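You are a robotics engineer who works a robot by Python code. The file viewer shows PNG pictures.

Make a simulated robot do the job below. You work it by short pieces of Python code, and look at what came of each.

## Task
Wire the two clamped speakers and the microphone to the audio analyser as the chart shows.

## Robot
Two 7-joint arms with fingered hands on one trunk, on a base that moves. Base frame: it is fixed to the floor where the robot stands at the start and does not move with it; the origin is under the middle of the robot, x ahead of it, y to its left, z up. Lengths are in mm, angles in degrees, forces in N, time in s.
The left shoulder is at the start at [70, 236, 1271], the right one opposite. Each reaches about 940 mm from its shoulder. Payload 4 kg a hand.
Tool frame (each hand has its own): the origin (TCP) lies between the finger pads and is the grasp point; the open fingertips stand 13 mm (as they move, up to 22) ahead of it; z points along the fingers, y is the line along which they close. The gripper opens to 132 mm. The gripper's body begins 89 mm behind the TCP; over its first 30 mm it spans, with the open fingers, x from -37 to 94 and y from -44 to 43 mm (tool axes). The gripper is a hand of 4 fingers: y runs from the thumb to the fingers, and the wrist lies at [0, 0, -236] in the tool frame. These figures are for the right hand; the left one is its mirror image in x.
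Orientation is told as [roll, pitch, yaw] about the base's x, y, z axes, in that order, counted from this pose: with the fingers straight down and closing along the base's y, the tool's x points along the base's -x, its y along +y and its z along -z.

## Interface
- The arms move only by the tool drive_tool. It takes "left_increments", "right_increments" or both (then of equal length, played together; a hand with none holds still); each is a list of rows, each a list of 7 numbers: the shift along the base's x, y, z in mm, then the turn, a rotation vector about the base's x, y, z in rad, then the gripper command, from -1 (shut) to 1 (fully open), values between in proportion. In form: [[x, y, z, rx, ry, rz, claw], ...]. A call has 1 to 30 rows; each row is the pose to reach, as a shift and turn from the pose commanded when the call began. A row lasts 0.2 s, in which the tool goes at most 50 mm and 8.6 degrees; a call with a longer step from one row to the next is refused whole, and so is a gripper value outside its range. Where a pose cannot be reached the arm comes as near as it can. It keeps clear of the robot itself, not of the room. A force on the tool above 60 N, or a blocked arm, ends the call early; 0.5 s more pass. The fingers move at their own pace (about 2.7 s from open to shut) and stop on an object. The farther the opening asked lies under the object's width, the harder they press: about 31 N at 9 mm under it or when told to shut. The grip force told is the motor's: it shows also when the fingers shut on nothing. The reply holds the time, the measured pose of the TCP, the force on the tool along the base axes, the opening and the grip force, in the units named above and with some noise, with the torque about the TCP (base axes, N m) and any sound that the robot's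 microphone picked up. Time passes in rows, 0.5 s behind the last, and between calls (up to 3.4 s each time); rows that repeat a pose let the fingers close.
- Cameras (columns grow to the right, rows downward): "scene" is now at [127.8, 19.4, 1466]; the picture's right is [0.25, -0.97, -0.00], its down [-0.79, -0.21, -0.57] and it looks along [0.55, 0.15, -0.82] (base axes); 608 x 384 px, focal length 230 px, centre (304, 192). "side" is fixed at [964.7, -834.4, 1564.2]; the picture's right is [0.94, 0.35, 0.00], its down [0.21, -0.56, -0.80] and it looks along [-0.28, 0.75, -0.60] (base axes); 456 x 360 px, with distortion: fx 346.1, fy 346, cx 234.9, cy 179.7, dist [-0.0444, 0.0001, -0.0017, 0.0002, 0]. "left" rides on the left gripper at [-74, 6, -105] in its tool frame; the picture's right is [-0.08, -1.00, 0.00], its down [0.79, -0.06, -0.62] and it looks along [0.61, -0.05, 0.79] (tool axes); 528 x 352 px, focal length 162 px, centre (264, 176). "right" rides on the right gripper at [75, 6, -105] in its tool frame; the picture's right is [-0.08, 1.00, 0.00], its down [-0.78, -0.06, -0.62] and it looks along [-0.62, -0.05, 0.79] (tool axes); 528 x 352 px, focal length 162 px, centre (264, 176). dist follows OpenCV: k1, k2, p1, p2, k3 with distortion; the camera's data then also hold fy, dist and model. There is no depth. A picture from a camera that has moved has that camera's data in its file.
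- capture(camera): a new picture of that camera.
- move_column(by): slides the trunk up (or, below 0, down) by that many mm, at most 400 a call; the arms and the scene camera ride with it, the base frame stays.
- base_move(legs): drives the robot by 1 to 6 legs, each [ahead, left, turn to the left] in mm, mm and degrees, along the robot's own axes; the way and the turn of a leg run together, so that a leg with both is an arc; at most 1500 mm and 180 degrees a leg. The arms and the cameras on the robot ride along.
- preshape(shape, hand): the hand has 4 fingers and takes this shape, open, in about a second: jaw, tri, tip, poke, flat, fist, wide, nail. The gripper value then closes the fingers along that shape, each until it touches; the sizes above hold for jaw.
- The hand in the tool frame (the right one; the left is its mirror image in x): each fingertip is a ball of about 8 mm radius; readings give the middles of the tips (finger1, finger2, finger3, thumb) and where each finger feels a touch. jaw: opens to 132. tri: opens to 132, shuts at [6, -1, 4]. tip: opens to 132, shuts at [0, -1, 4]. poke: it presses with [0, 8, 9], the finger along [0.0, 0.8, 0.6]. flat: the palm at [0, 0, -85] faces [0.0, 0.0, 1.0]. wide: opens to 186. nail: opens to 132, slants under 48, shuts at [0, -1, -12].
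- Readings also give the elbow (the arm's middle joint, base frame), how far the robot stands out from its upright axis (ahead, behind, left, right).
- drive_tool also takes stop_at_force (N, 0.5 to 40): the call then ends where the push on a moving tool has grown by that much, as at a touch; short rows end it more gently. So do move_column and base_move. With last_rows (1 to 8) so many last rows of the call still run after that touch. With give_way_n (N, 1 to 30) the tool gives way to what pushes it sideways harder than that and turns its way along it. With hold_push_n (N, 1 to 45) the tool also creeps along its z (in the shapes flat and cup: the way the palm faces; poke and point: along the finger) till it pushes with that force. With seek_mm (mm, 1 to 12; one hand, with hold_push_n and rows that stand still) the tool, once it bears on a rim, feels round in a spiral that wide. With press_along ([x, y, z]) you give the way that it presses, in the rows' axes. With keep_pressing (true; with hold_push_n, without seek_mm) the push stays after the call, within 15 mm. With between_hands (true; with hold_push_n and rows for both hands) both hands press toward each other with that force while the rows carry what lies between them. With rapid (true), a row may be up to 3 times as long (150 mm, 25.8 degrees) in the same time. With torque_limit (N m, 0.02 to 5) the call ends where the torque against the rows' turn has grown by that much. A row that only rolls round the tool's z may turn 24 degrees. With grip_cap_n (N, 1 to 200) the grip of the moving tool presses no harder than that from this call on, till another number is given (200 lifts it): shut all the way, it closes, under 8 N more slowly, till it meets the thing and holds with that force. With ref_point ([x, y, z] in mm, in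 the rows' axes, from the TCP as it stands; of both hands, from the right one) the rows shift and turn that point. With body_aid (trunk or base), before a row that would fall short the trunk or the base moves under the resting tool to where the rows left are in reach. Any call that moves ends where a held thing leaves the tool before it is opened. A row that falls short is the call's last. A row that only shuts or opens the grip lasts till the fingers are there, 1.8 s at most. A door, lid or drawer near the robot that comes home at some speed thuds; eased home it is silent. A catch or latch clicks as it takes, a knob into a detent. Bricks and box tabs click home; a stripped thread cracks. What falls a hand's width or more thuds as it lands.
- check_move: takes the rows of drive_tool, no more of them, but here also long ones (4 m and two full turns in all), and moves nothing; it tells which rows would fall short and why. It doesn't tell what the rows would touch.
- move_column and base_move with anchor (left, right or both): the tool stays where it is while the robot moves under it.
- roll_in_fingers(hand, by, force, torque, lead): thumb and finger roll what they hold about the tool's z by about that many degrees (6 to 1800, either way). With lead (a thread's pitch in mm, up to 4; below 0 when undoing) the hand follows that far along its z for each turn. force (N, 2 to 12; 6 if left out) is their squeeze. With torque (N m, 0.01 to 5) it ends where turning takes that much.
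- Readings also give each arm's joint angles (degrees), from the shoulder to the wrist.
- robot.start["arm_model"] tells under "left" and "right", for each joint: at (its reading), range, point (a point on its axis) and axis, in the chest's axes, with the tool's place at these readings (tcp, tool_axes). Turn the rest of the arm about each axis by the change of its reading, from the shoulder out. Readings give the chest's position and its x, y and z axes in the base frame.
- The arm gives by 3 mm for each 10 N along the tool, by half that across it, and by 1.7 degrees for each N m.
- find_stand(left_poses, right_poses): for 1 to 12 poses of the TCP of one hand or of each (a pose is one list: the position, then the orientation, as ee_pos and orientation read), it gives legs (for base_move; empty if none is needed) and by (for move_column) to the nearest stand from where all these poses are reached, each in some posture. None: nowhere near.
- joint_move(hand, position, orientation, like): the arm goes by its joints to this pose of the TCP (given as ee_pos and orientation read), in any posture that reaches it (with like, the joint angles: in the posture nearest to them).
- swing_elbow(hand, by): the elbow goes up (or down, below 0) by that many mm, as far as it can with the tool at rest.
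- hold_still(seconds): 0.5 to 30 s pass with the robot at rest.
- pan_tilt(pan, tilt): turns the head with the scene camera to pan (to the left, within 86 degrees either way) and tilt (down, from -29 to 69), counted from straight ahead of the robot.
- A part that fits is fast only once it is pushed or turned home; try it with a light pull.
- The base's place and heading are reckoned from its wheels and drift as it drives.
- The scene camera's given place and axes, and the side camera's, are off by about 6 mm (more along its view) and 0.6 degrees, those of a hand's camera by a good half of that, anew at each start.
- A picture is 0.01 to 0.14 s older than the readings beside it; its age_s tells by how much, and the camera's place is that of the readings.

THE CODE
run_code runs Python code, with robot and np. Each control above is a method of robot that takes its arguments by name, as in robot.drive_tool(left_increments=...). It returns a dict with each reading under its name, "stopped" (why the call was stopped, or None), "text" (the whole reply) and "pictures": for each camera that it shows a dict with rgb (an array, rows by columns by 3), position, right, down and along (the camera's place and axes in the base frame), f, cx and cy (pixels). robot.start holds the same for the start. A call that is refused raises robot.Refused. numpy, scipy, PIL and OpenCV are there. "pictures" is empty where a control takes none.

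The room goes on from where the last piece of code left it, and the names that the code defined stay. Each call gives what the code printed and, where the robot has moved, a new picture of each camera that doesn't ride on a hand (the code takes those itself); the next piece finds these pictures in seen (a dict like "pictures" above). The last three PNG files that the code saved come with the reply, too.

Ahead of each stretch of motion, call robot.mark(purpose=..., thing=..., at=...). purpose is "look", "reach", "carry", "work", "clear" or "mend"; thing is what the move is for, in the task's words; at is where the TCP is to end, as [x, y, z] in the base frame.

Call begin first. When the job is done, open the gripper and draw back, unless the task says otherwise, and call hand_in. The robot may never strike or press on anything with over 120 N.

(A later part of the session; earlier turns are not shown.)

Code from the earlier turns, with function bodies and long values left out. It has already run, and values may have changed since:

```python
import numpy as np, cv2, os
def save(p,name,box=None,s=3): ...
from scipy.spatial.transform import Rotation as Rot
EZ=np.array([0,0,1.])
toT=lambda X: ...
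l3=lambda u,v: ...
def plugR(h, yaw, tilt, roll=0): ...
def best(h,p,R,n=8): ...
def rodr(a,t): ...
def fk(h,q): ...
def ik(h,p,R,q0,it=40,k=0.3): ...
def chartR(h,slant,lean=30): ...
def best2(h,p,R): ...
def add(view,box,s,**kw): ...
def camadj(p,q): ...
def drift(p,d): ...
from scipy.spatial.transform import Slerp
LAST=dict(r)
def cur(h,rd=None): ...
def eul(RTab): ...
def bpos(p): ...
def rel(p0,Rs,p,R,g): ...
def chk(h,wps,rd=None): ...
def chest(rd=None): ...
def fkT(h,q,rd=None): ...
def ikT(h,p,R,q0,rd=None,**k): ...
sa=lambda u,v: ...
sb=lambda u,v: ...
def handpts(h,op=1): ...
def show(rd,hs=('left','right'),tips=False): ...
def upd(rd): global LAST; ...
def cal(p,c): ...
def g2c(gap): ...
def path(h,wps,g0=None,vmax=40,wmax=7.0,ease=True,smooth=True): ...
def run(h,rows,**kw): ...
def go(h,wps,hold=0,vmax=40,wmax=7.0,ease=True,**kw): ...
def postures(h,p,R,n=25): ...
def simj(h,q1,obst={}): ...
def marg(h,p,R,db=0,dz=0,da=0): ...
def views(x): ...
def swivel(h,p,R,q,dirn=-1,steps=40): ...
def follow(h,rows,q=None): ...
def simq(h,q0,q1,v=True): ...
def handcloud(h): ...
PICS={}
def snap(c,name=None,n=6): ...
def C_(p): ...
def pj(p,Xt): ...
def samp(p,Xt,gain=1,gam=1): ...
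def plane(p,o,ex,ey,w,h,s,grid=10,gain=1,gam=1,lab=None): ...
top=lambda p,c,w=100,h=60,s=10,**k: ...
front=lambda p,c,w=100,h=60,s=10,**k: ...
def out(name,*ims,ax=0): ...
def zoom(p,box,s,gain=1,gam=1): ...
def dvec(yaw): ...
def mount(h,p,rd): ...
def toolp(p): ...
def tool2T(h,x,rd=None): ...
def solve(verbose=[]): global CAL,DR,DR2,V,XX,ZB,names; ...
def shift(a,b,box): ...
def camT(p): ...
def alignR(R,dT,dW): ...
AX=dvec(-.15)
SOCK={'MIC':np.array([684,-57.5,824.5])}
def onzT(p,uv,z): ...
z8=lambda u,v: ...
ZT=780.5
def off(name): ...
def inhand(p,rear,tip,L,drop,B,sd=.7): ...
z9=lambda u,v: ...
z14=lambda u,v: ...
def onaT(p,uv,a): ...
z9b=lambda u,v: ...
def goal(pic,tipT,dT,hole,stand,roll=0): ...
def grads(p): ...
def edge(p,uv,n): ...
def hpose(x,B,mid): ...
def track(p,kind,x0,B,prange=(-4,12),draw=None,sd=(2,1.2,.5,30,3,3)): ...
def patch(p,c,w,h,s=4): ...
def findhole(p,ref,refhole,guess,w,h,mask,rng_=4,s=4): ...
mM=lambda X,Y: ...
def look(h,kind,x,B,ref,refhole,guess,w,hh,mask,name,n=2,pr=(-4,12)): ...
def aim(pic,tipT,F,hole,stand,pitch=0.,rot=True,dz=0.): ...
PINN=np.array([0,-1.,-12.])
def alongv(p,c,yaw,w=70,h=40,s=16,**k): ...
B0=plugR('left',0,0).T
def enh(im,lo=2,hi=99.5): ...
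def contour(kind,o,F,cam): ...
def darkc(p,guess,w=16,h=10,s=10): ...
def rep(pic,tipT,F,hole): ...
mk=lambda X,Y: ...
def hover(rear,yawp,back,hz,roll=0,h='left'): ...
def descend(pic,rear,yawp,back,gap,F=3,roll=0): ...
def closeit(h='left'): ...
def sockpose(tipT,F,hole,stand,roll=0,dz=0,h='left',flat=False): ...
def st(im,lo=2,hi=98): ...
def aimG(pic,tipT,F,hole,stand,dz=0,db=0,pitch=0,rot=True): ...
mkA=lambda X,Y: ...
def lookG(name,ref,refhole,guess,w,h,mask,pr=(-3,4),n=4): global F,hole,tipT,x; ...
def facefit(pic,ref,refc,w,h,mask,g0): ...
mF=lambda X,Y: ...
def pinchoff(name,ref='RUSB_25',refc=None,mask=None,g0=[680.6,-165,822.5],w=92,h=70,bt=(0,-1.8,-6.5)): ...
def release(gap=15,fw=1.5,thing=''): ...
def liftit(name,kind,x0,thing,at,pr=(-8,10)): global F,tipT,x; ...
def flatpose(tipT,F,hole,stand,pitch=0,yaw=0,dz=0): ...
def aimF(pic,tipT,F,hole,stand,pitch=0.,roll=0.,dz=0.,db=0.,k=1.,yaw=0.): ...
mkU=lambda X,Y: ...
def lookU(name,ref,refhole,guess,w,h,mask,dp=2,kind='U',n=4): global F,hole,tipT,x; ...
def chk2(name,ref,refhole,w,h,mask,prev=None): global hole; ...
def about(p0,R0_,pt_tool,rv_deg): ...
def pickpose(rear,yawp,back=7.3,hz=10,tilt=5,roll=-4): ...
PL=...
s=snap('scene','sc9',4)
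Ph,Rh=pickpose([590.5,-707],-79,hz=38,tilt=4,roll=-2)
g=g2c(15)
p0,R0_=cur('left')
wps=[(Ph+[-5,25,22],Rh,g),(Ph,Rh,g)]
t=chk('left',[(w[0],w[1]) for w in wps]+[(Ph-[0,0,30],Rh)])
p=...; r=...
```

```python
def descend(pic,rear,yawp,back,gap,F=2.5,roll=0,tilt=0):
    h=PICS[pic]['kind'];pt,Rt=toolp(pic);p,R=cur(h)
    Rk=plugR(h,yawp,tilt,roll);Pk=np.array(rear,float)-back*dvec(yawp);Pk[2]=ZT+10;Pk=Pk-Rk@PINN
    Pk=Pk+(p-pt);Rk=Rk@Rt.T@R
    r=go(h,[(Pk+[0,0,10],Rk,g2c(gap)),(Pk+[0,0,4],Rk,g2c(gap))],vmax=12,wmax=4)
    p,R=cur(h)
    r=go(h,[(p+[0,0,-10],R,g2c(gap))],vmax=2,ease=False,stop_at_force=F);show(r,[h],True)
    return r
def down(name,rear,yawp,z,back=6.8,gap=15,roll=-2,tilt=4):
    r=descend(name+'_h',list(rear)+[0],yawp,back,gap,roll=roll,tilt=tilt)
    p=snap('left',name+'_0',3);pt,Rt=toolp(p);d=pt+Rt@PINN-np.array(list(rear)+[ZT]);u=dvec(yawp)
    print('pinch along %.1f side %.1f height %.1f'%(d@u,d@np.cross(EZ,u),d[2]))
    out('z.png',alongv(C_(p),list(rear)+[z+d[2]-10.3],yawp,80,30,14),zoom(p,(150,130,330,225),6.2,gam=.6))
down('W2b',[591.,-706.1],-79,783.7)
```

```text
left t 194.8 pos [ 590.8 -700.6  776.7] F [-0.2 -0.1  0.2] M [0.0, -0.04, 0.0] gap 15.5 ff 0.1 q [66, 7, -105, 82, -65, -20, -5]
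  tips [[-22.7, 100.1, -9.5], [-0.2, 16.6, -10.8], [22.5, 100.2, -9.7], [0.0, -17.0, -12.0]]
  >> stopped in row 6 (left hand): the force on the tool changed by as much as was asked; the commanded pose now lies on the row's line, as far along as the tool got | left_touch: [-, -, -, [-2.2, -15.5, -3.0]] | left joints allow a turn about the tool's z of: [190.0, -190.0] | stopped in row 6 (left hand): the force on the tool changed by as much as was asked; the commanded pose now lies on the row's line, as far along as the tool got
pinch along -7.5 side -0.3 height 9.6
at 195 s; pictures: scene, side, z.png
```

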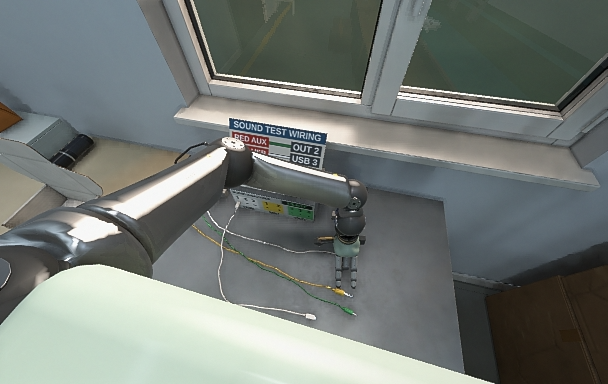

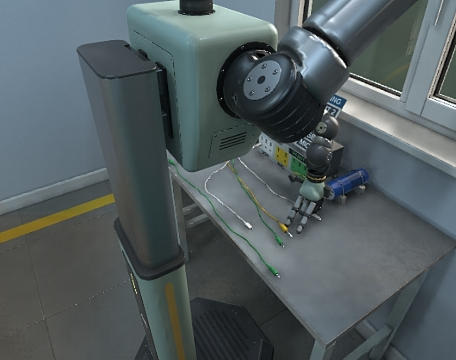

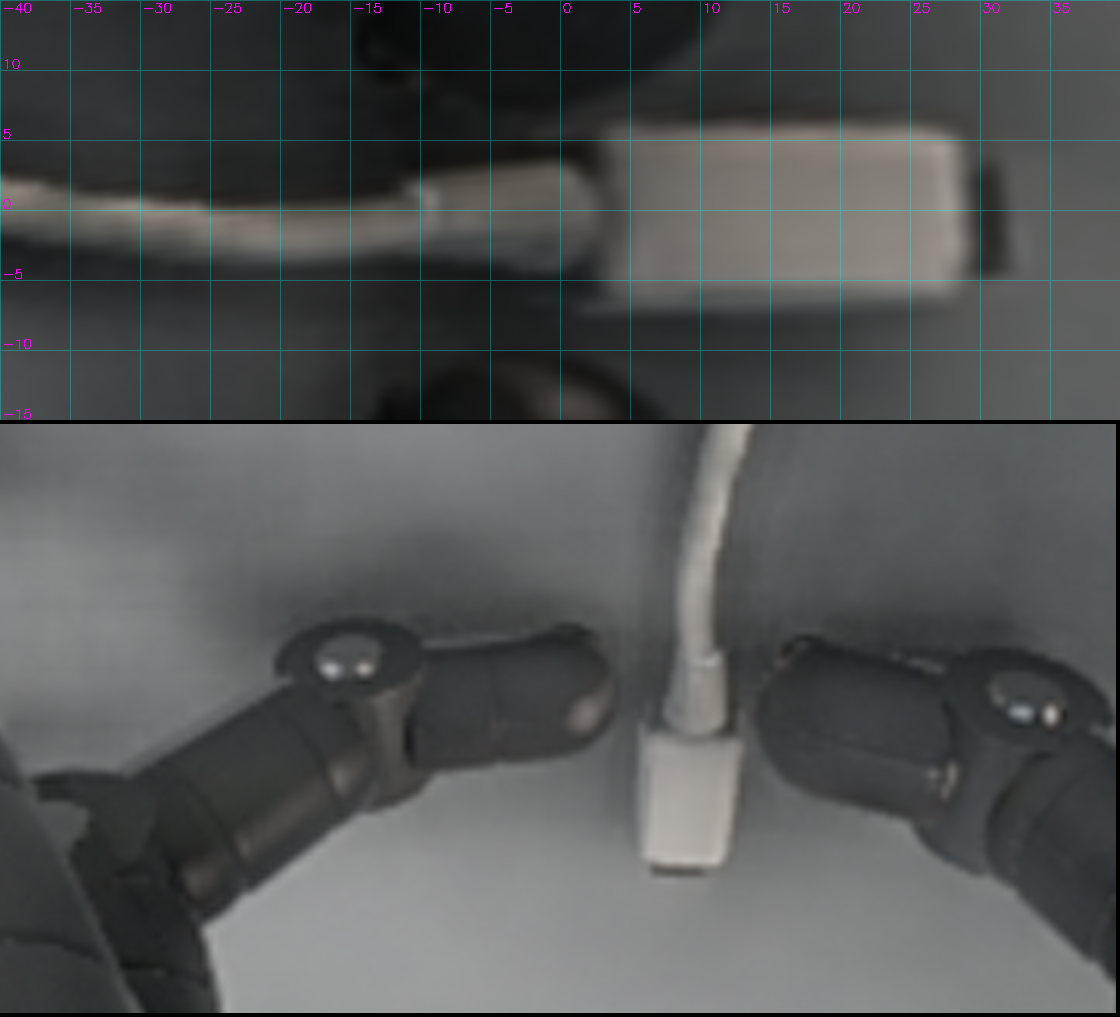

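```python
r=closeit()
p=snap('left','W2b_c',3)
if r['left_finger_force']>3:
    liftit('W2b_l','U',[-9,-.5,5,0,0,5],'white USB plug to analyser USB 3',[615,-358,818])
```

```text
left t 197.1 pos [ 587.1 -702.3  777.1] F [-2.5 -0.2  5. ] M [-0.07, 0.54, -0.03] gap 2.0 ff 7.2 q [65, 7, -105, 82, -65, -19, -5]
  tips [[-22.7, 93.9, -5.3], [-0.3, 6.5, -11.1], [22.5, 91.1, -2.8], [0.6, -10.7, -12.9]]
  >> None | left_mean force: [-1.31, -1.28, 4.5] | left_touch: [[-22.4, 94.2, 1.2], [1.4, 1.4, -7.8], [23.0, 90.4, 4.0], [0.2, -3.6, -9.1]] | right_mean force: [-0.05, 0.11, 0.03] | left joints allow a turn about the tool's z of: [190.0, -190.0]
left t 198.0 pos [ 587.1 -702.3  777.2] F [-3.1  0.6  5.8] M [-0.04, 0.63, -0.06] gap 0.1 ff 15.0 q [65, 7, -105, 81, -65, -18, -5]
  tips [[-23.2, 93.4, -4.9], [-0.3, 6.5, -11.1], [23.0, 90.4, -1.9], [0.1, -10.0, -13.0]]
  >> None | left_mean force: [-2.17, -2.4, 5.88] | left_touch: [[-23.2, 92.6, 0.3], [1.5, 1.6, -7.9], [22.2, 90.4, 4.1], [1.2, -3.9, -7.2]] | right_mean force: [-0.12, 0.1, -0.18] | left joints allow a turn about the tool's z of: [190.0, -190.0]
left t 200.6 pos [ 591.4 -700.9  820.7] F [0.6 0.9 0.3] M [0.0, 0.01, -0.02] gap 0.1 ff 10.1 q [69, 8, -102, 88, -70, -19, 0]
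  tips [[-22.7, 88.0, -1.7], [0.4, 6.9, -10.0], [22.6, 82.8, 2.9], [0.0, -10.0, -11.7]]
  >> None | left_touch: [-, [2.1, 2.4, -6.0], -, [2.1, -2.7, -7.4]] | left joints allow a turn about the tool's z of: [200.0, -180.0]
[-10.9   0.6   5.2  -1.6  -3.    5.7] 5.1546492336133705 [41.8  0.1 -5.6]
at 201 s; pictures: scene, side, z.png
```

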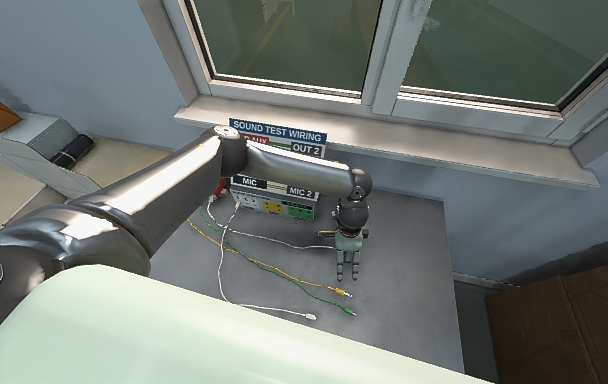

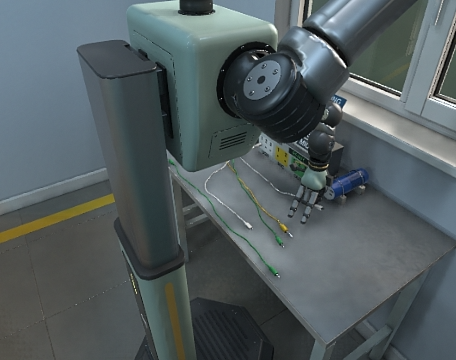

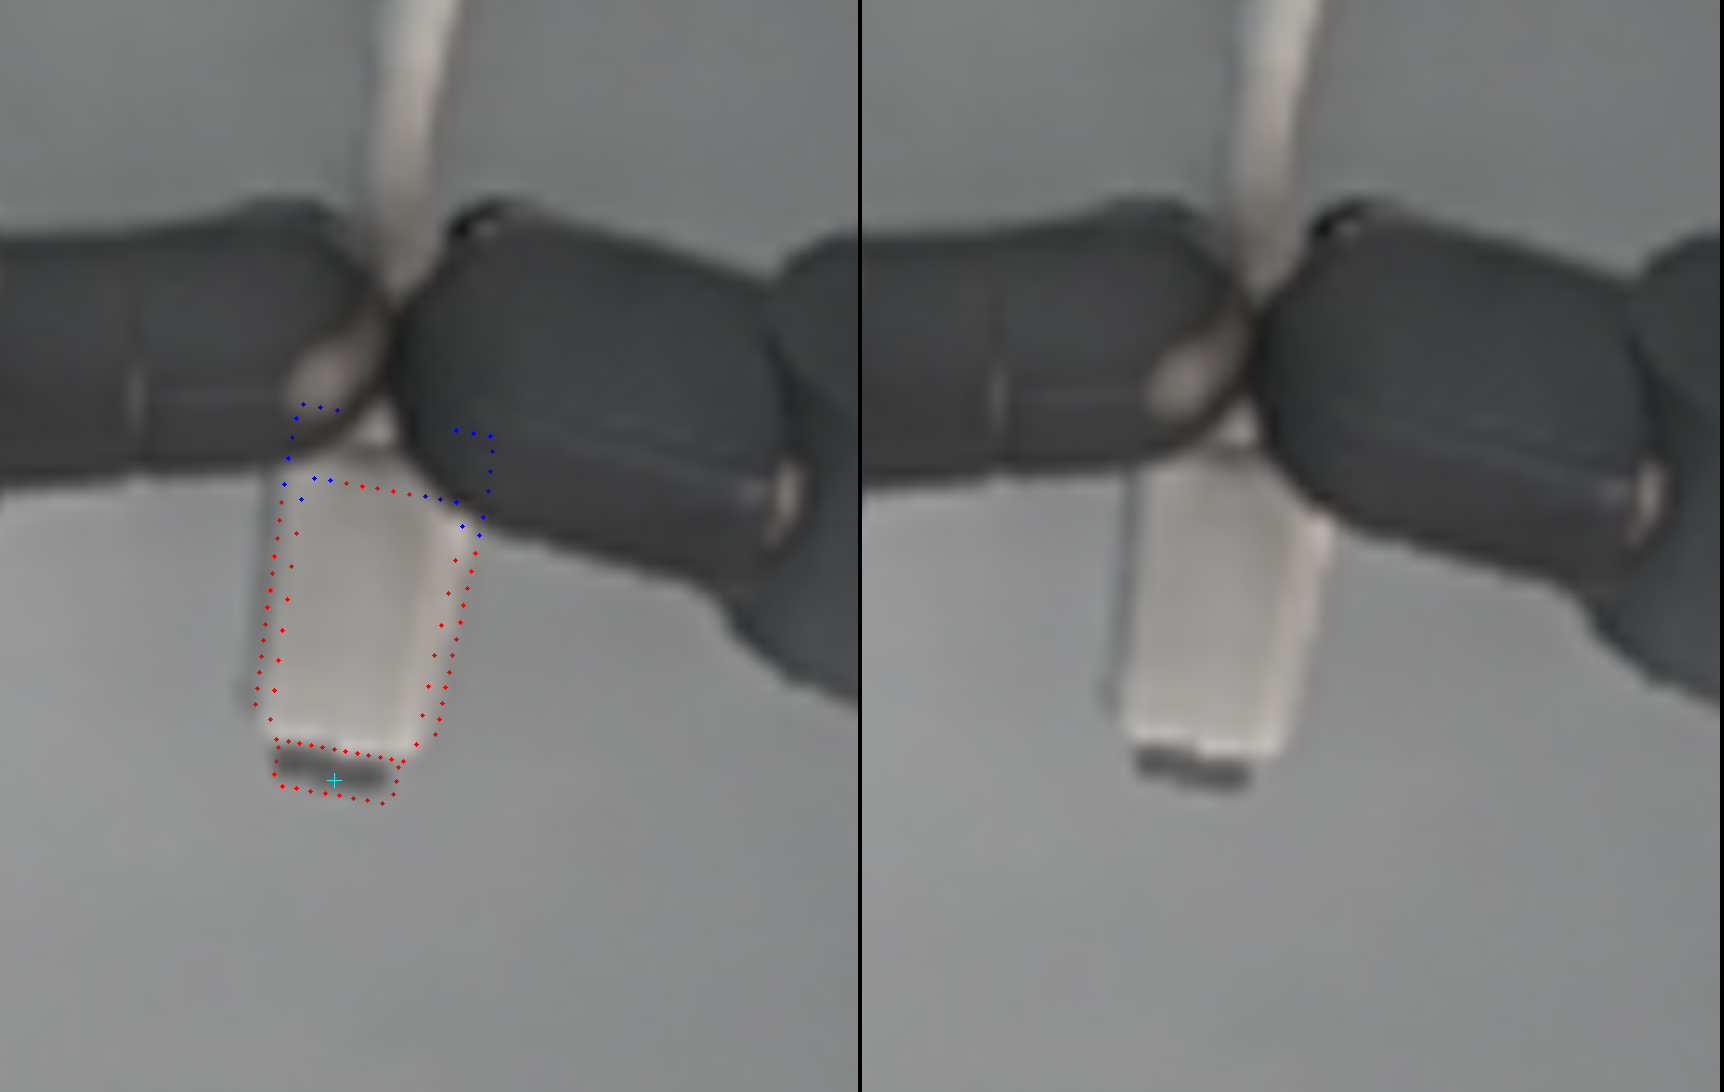

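```python
x,tipT,F,sc=track('W2b_l','U',[-9,-.6,5,1.5,-1.5,4.5],B0,prange=(-1,1),draw=1,sd=(.25,.5,.25,3,2,2));print(x,sc,tipT)
p0,R0_=cur('left')
Ps,Rs_=flatpose(tipT,F,SOCK['USB3'],24,pitch=1.,yaw=-1.5,dz=1)
Rm=Slerp([0,1],Rot.from_matrix([R0_,Rs_]))([.5,.95,1]).as_matrix()
wps=[(np.array([535,-625,855.]),Rm[0],-1),(np.array([520,-450,860.]),Rm[1],-1),(Ps+[-55,-5,22],Rm[2],-1),(Ps,Rs_,-1)]
print(Ps,Rs_.round(2).tolist());t=chk('left',[(w[0],w[1]) for w in wps]+[(Ps+AX*30,Rs_)]);print(t)
if t.startswith('every'):
    robot.mark(purpose='carry',thing='white USB plug to analyser USB 3',at=bpos(Ps))
    r=go('left',wps,vmax=30,wmax=6.5,hold=1);show(r,['left'],True);print(toT(np.array(r['left_elbow'])))
    p=snap('left','USB3_22',4)
    x,tipT,F,sc=track(p,'U',x,B0,prange=(-3,3),draw=1,sd=(.3,1,.3,10,3,3));print(x,sc,tipT)
    hole,ang,sz=darkc(p,SOCK['USB3']);print(hole,ang,sz);rep('USB3_22',tipT,F,hole)
    out('z.png',p['ov'],zoom(p,(232,148,298,232),13,gam=.6),ax=1);save(p,'l.png',s=2)
```

```text
[-9.1  0.2  5.   0.5 -2.5  4.1] 5.054406286610353 [40.1  0.1 -7.4]
[ 616.6 -359.6  817.7] [[1.0, 0.01, 0.01], [0.01, -1.0, -0.07], [0.01, 0.07, -1.0]]
every row is in reach
left fingertips at the last pose, as now bent (base frame): [[734.0, 226.0, 826.0], [681.0, 293.0, 829.0], [757.0, 266.0, 823.0], [667.0, 303.0, 830.0]]
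left t 205.6 pos [ 615.1 -361.2  818.1] F [-0.2 -0.5  0.1] M [-0.04, -0.02, -0.02] gap 0.1 ff 9.4 q [70, 58, -104, 103, -58, -15, 44]
  tips [[-22.7, 88.0, -1.7], [0.4, 6.9, -10.0], [22.6, 82.8, 2.9], [0.0, -10.0, -11.7]]
  >> None | left_touch: [-, [1.8, 1.9, -6.3], -, [1.3, -2.9, -6.0]] | left joints allow a turn about the tool's z of: [220.0, -130.0]
[ 451.2 -144.7 1267.1]
[-9.2 -1.7  4.9  0.6 -0.1  6.7] 5.042228601431583 [40.2  0.2 -7.5]
[ 680.6 -358.5  825.1] -0.7 (9.1, 3.0)
USB3_22 tip-hole [-27.21, -0.27, 1.86] yaw 1.1 pitch 0.9 roll 2.8
at 206 s; pictures: scene, side, z.png, l.png
```

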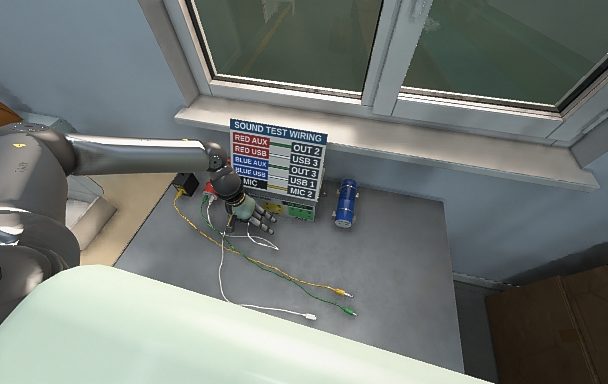

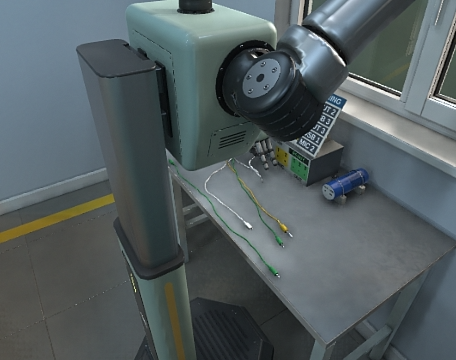

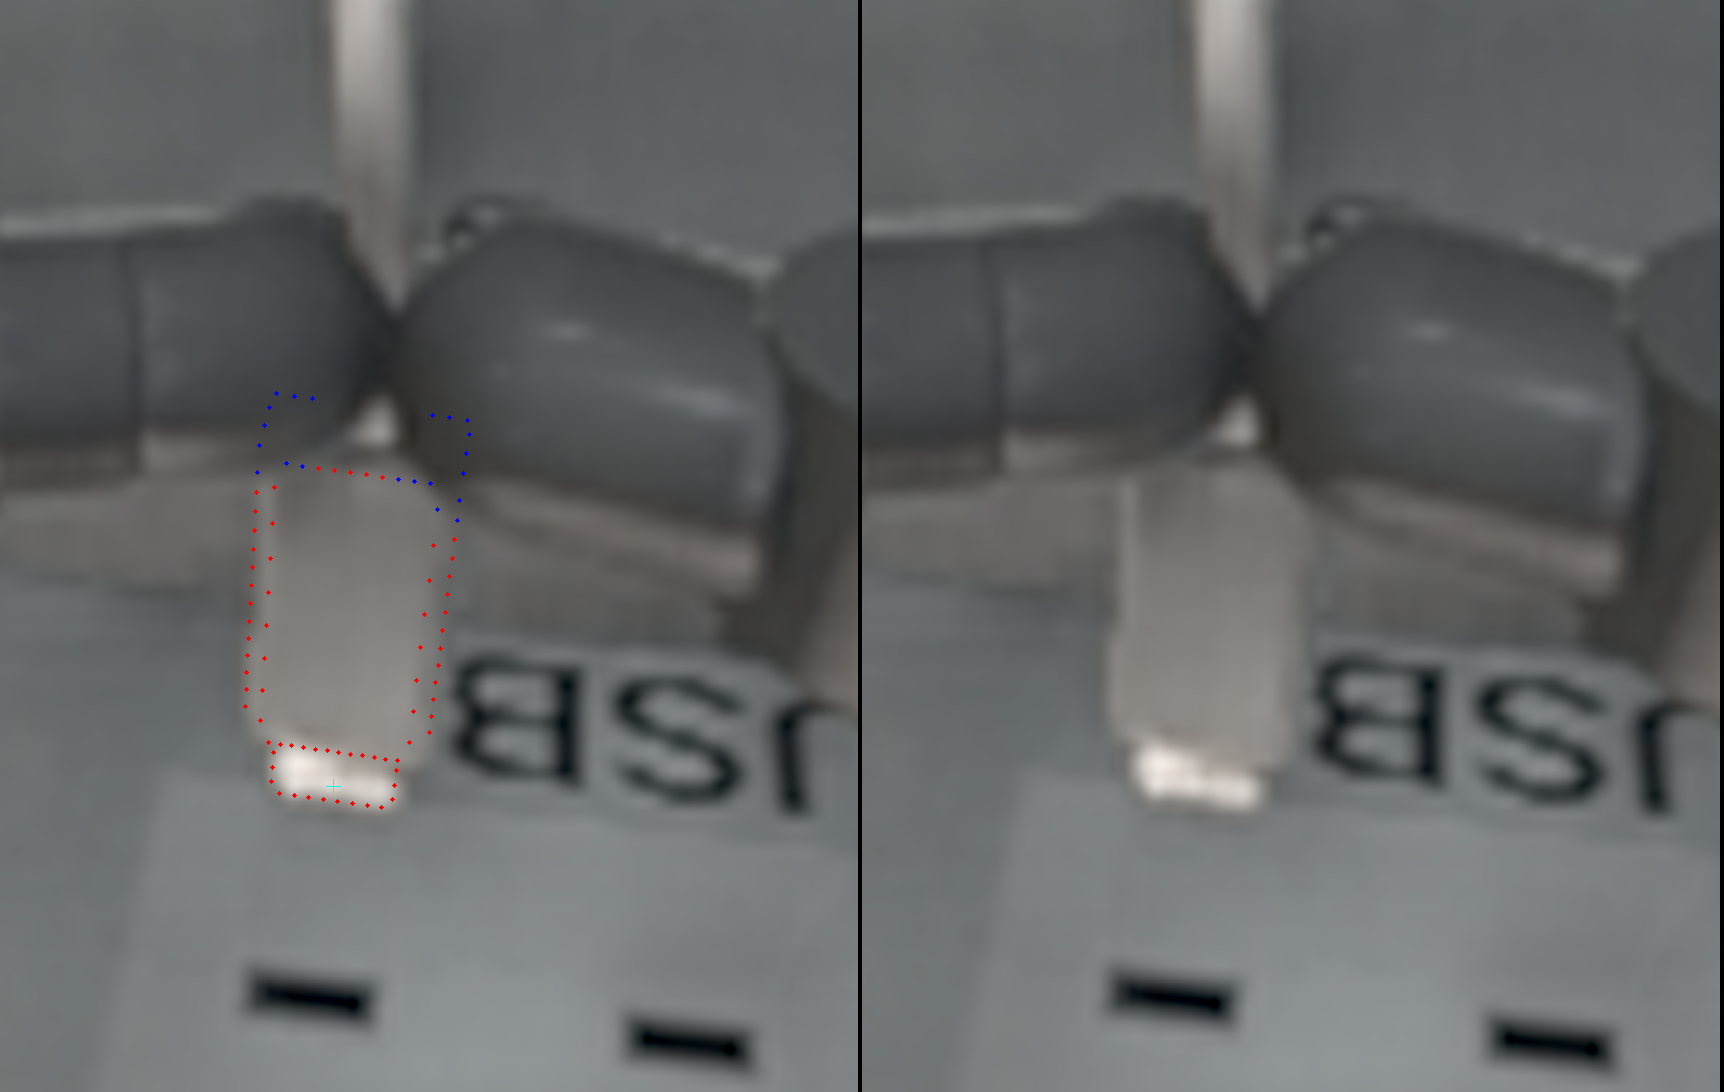

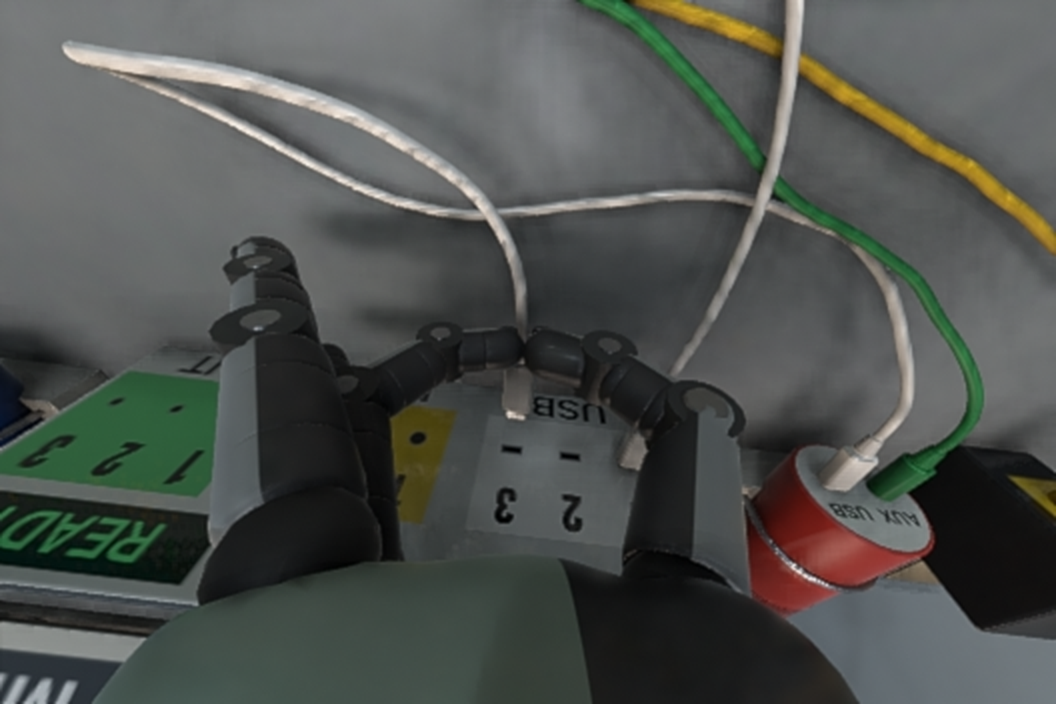

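```python
hU3=hole.copy()
P,R=aimF('USB3_22',tipT,F,hole,4,pitch=.9,roll=1.6,yaw=-.3,dz=.4)
r=go('left',[(P,R,-1)],vmax=9,hold=1);show(r,['left'],True)
mk3=lambda X,Y:((Y>4)|((abs(X)>10)&(Y>-4)))&(X>-38)&(X<22)
lookU('USB3_3','USB3_22',hU3,hU3,84,70,mk3)
```

```text
shift [23.2, 1.15, -1.43] turn [-1.2, 0.0, -1.5]
left t 207.1 pos [ 639.8 -357.1  816.3] F [0.  0.  0.5] M [0.02, 0.01, 0.01] gap 0.1 ff 10.2 q [72, 56, -105, 98, -57, -11, 41]
  tips [[-22.7, 88.0, -1.7], [0.4, 6.9, -10.0], [22.6, 82.8, 2.9], [0.0, -10.0, -11.7]]
  >> None | left_touch: [-, [1.7, 2.4, -4.7], -, [3.4, -3.0, -5.8]] | left joints allow a turn about the tool's z of: [220.0, -140.0]
[-9.3 -1.8  5.   0.8 -0.4  7.5] sc 4.2 0.95 [ 680.6 -358.5  824.8]
USB3_3 tip-hole [-2.61, 1.58, 1.27] yaw -0.3 pitch 1.2 roll 2.3
at 207 s; pictures: scene, side, z.png
```

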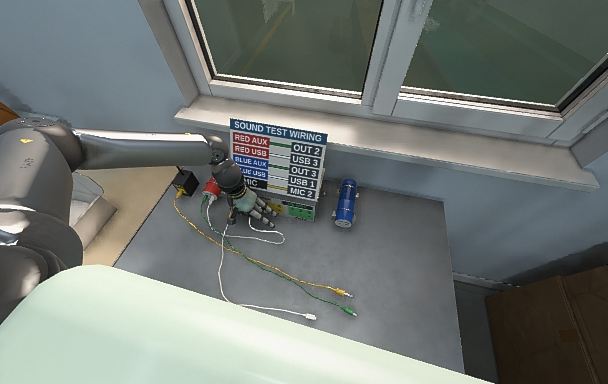

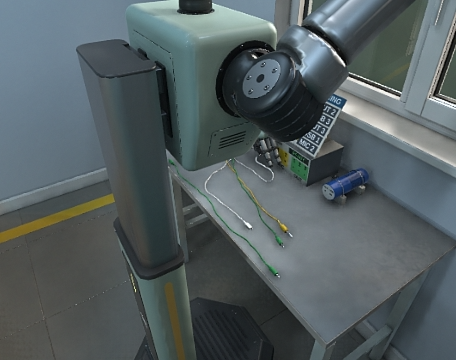

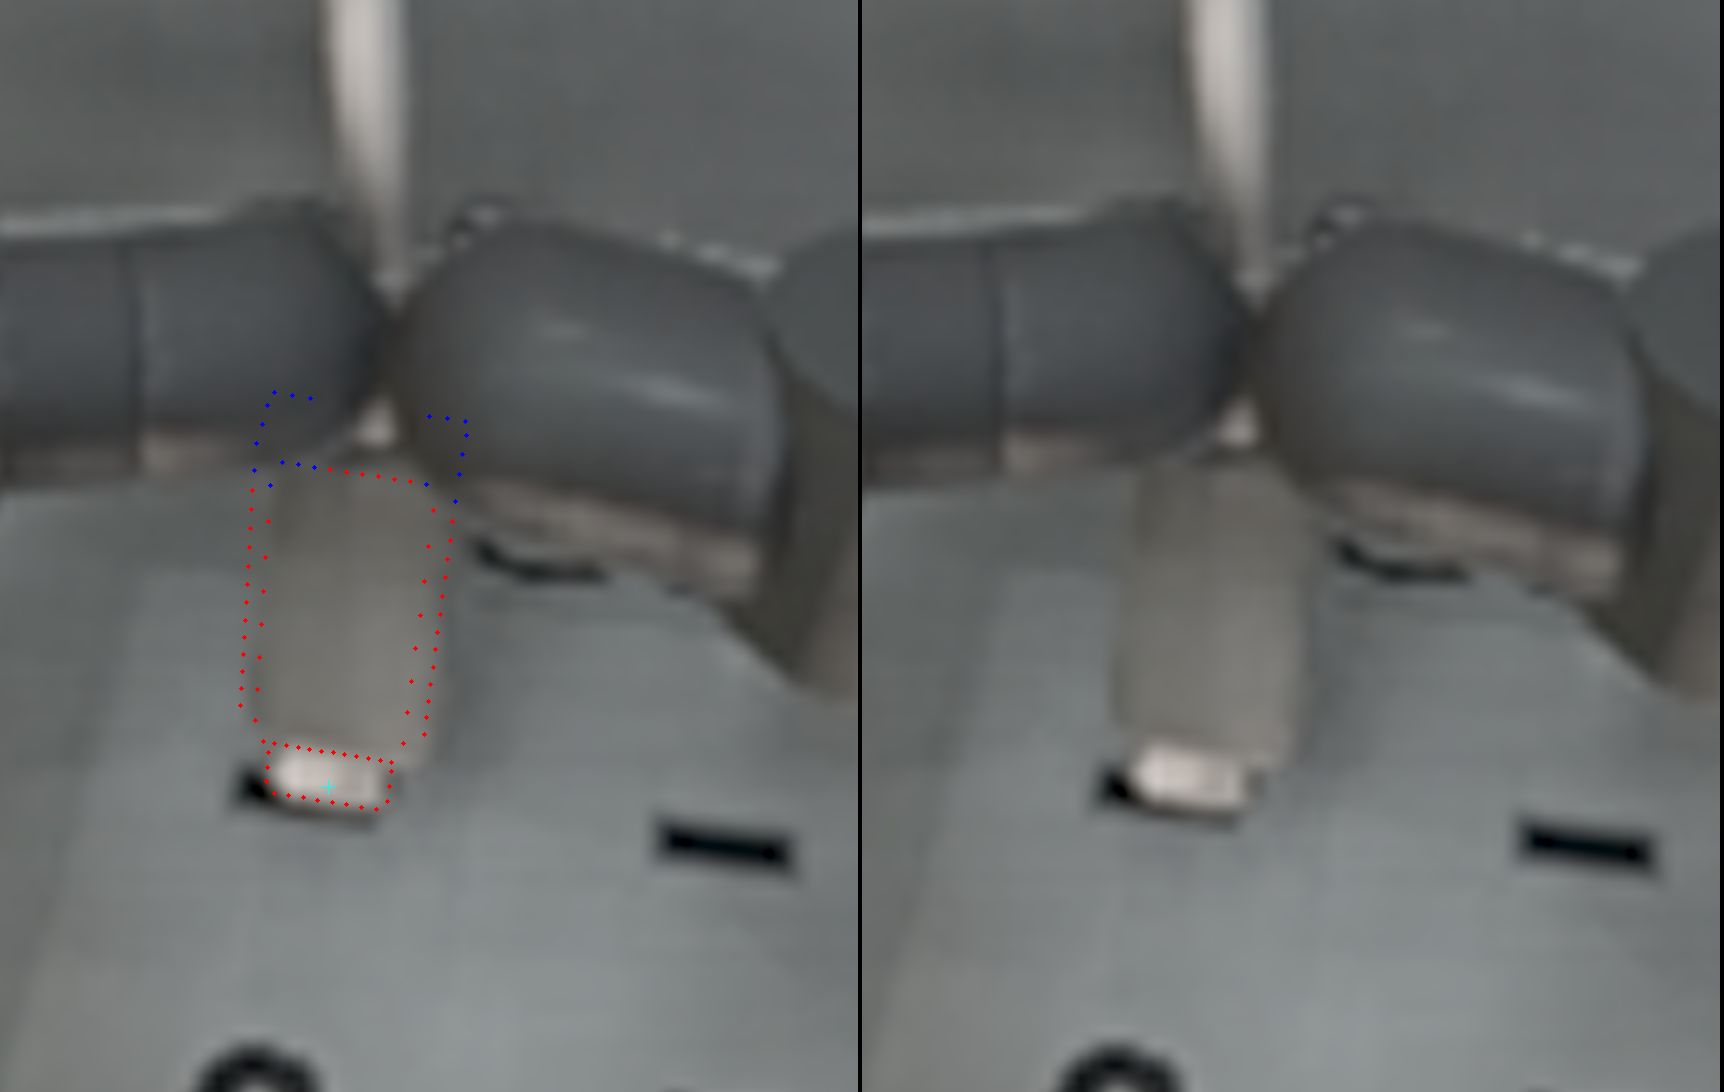

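```python
p0,R0_=cur('left')
r=run('left',[(p0+np.array([.3,-2.1,-1.5]),R0_,-1)]);show(r,['left'])
lookU('USB3_2','USB3_22',hU3,hU3,84,70,mk3,dp=1)
```

```text
left t 207.8 pos [ 639.5 -359.6  815.9] F [ 0.4 -0.4 -0.1] M [-0.02, 0.02, 0.0] gap 0.1 ff 10.0 q [72, 55, -105, 98, -57, -11, 41]
  >> None | left_touch: [-, [1.7, 1.9, -4.7], -, [3.0, -3.1, -6.1]] | left joints allow a turn about the tool's z of: [220.0, -140.0]
[-9.4 -2.1  5.   1.2  0.3  7.4] sc 3.9 0.94 [ 680.6 -358.3  824.8]
USB3_2 tip-hole [-1.78, -0.06, -0.52] yaw 0.4 pitch 1.7 roll 2.2
at 208 s; pictures: scene, side, z.png
```

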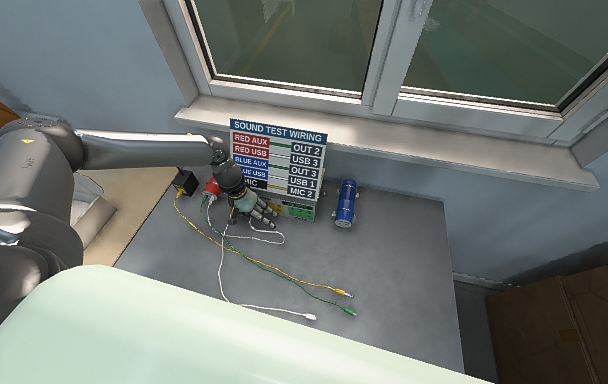

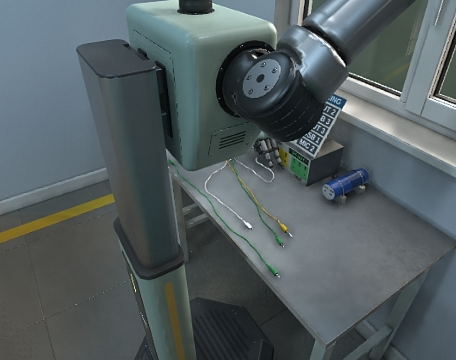

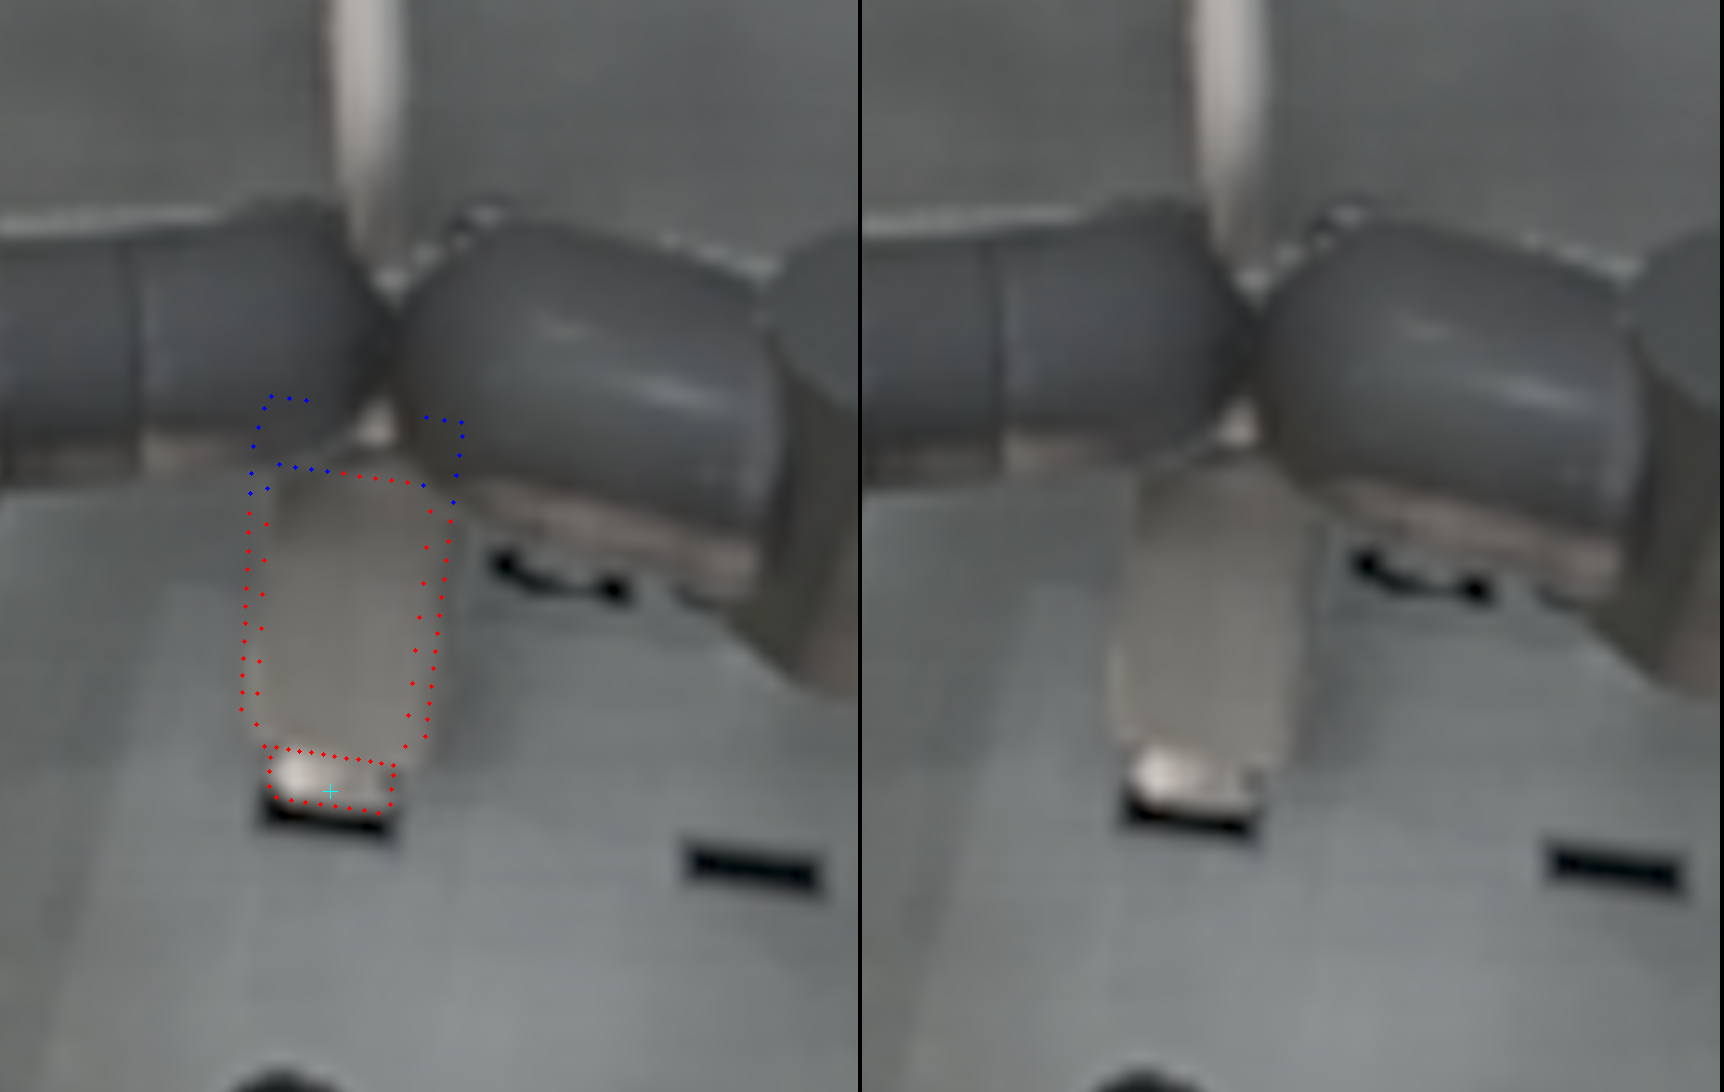

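```python
p0,R0_=cur('left')
robot.mark(purpose='work',thing='white USB plug into analyser USB 3',at=bpos(p0+AX*9))
rows=[(p0+np.array([0,0,.3+.12*max(0,s-2.5)])+AX*s,R0_,-1) for s in (1.2,2.5,3.7,5,6.2,7.5,9,10.5)]
r=run('left',rows,stop_at_force=4.5);show(r,['left'],True)
chk2('USB3_1','USB3_22',hU3,84,70,mk3,'USB3_2')
```

```text
left t 209.8 pos [ 643.1 -360.2  816.2] F [-1.3  0.2 -1.9] M [-0.04, -0.0, 0.02] gap 0.1 ff 20.9 q [72, 55, -105, 97, -57, -10, 41]
  tips [[-22.7, 88.0, -1.7], [0.4, 6.9, -10.0], [22.6, 82.8, 2.9], [0.0, -10.0, -11.7]]
  >> stopped in row 8 (left hand): the force on the tool changed by as much as was asked; the commanded pose now lies on the row's line, as far along as the tool got | left_touch: [-, [2.9, 2.1, -4.7], -, [2.5, -2.9, -5.8]] | left joints allow a turn about the tool's z of: [220.0, -140.0] | stopped in row 8 (left hand): the force on the tool changed by as much as was asked; the commanded pose now lies on the row's line, as far along as the tool got
[ 680.6 -357.4  824.9] 0.93 [ 642.2 -358.7  816.8]
USB3_1 tip-hole [1.95, -1.03, -0.13] yaw 0.4 pitch 1.5 roll 2.2
at 210 s; pictures: scene, side, z.png
```

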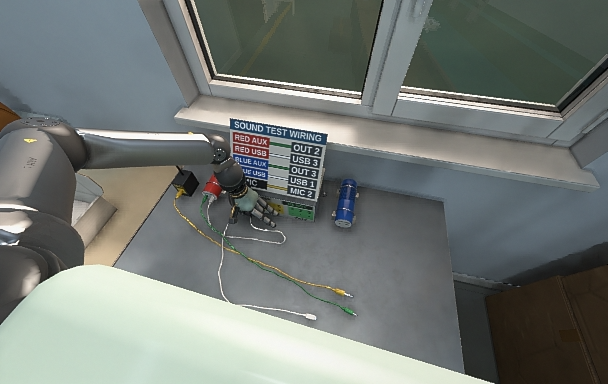

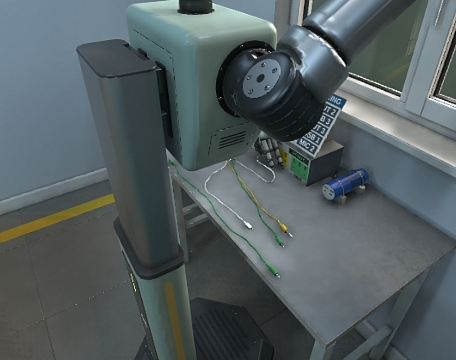

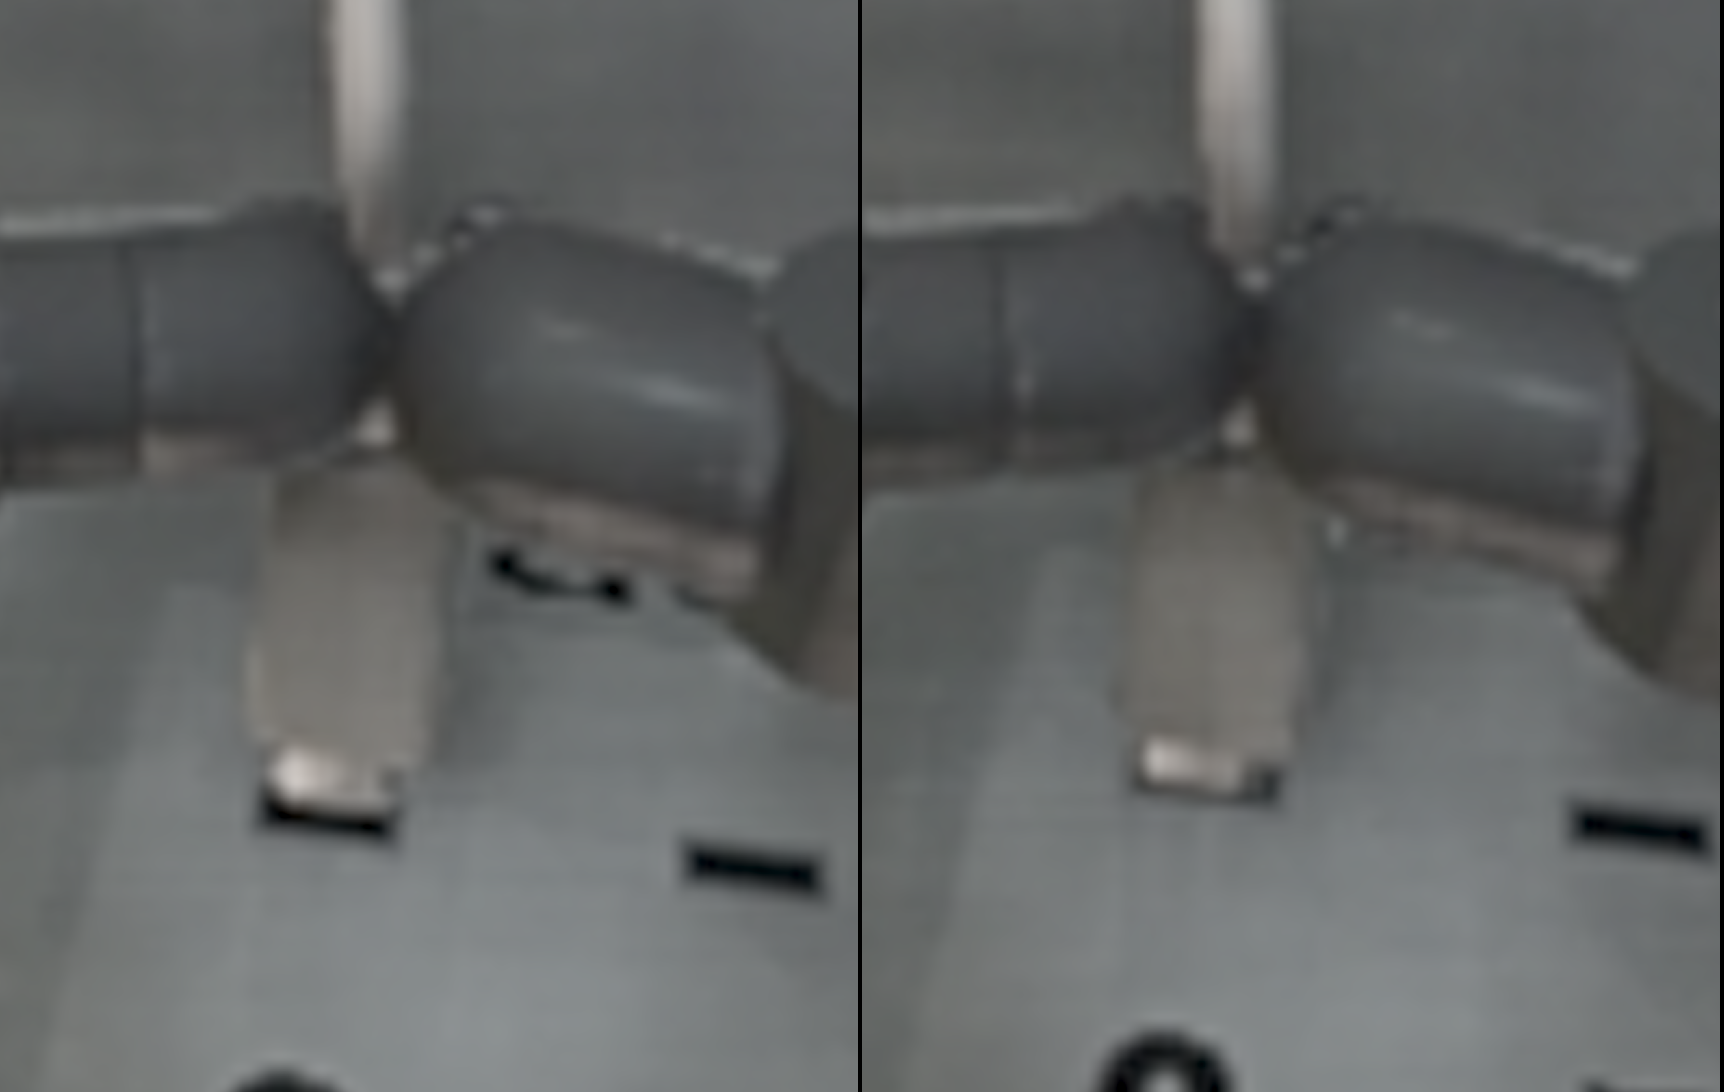

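```python
def pushhome(D=(0,0,0),slope=(0,0,.12),Fm=18,L=20):
    p1,R1=cur('left');dirp=AX+np.array(slope,float)
    r=run('left',[(p1+np.array(D,float)+dirp*s,R1,-1) for s in np.arange(2,L+.1,2)],stop_at_force=Fm);show(r,['left'])
    return r
def pull(target=3.5):
    f=toT(np.array(LAST['left_force']));p0,R0_=cur('left');s=float(np.clip((target-f[0])*.5,.8,6))
    D=np.clip(np.array([0,f[1],f[2]])*.35,-1.2,1.2)
    r=run('left',[(p0-AX*s*k+D,R0_,-1) for k in ((.6,1) if s>2.5 else (1,))]);show(r,['left']);return r
r=pushhome(D=(0,.4,-.3))
chk2('USB3_h','USB3_22',hU3,84,70,mk3,'USB3_1')
if 'snap' in r['text']:
    r=pull();chk2('USB3_p','USB3_22',hU3,84,70,mk3,'USB3_h')
```

```text
left t 212.1 pos [ 648.3 -360.1  814. ] F [ 0.7 -0.8  0.1] M [0.01, 0.02, -0.04] gap 0.1 ff 22.2 q [71, 54, -104, 96, -57, -10, 40]
  >> stopped in row 9 (left hand): the force on the tool changed by as much as was asked; the commanded pose now lies on the row's line, as far along as the tool got | left_touch: [-, [3.5, 1.9, -5.2], -, [1.6, -2.9, -5.8]] | left joints allow a turn about the tool's z of: [220.0, -140.0] | heard: snap | stopped in row 9 (left hand): the force on the tool changed by as much as was asked; the commanded pose now lies on the row's line, as far along as the tool got
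[ 680.6 -359.2  825. ] 0.92 [ 647.1 -359.8  815.8]
USB3_h tip-hole [6.83, -0.74, -1.12] yaw -0.2 pitch 1.5 roll 2.1
left t 212.9 pos [ 647.4 -360.8  815.6] F [5.  0.2 0. ] M [-0.02, 0.06, -0.01] gap 0.1 ff 22.0 q [71, 54, -104, 96, -58, -10, 40]
  >> None | left_touch: [-, [3.1, 1.4, -5.1], -, [3.0, -2.5, -5.0]] | left joints allow a turn about the tool's z of: [220.0, -140.0]
[ 680.6 -359.1  824.9] 0.92 [ 646.8 -360.8  816.7]
USB3_p tip-hole [6.5, -1.78, -0.19] yaw -0.1 pitch 1.5 roll 2.2
at 213 s; pictures: scene, side, z.png
```

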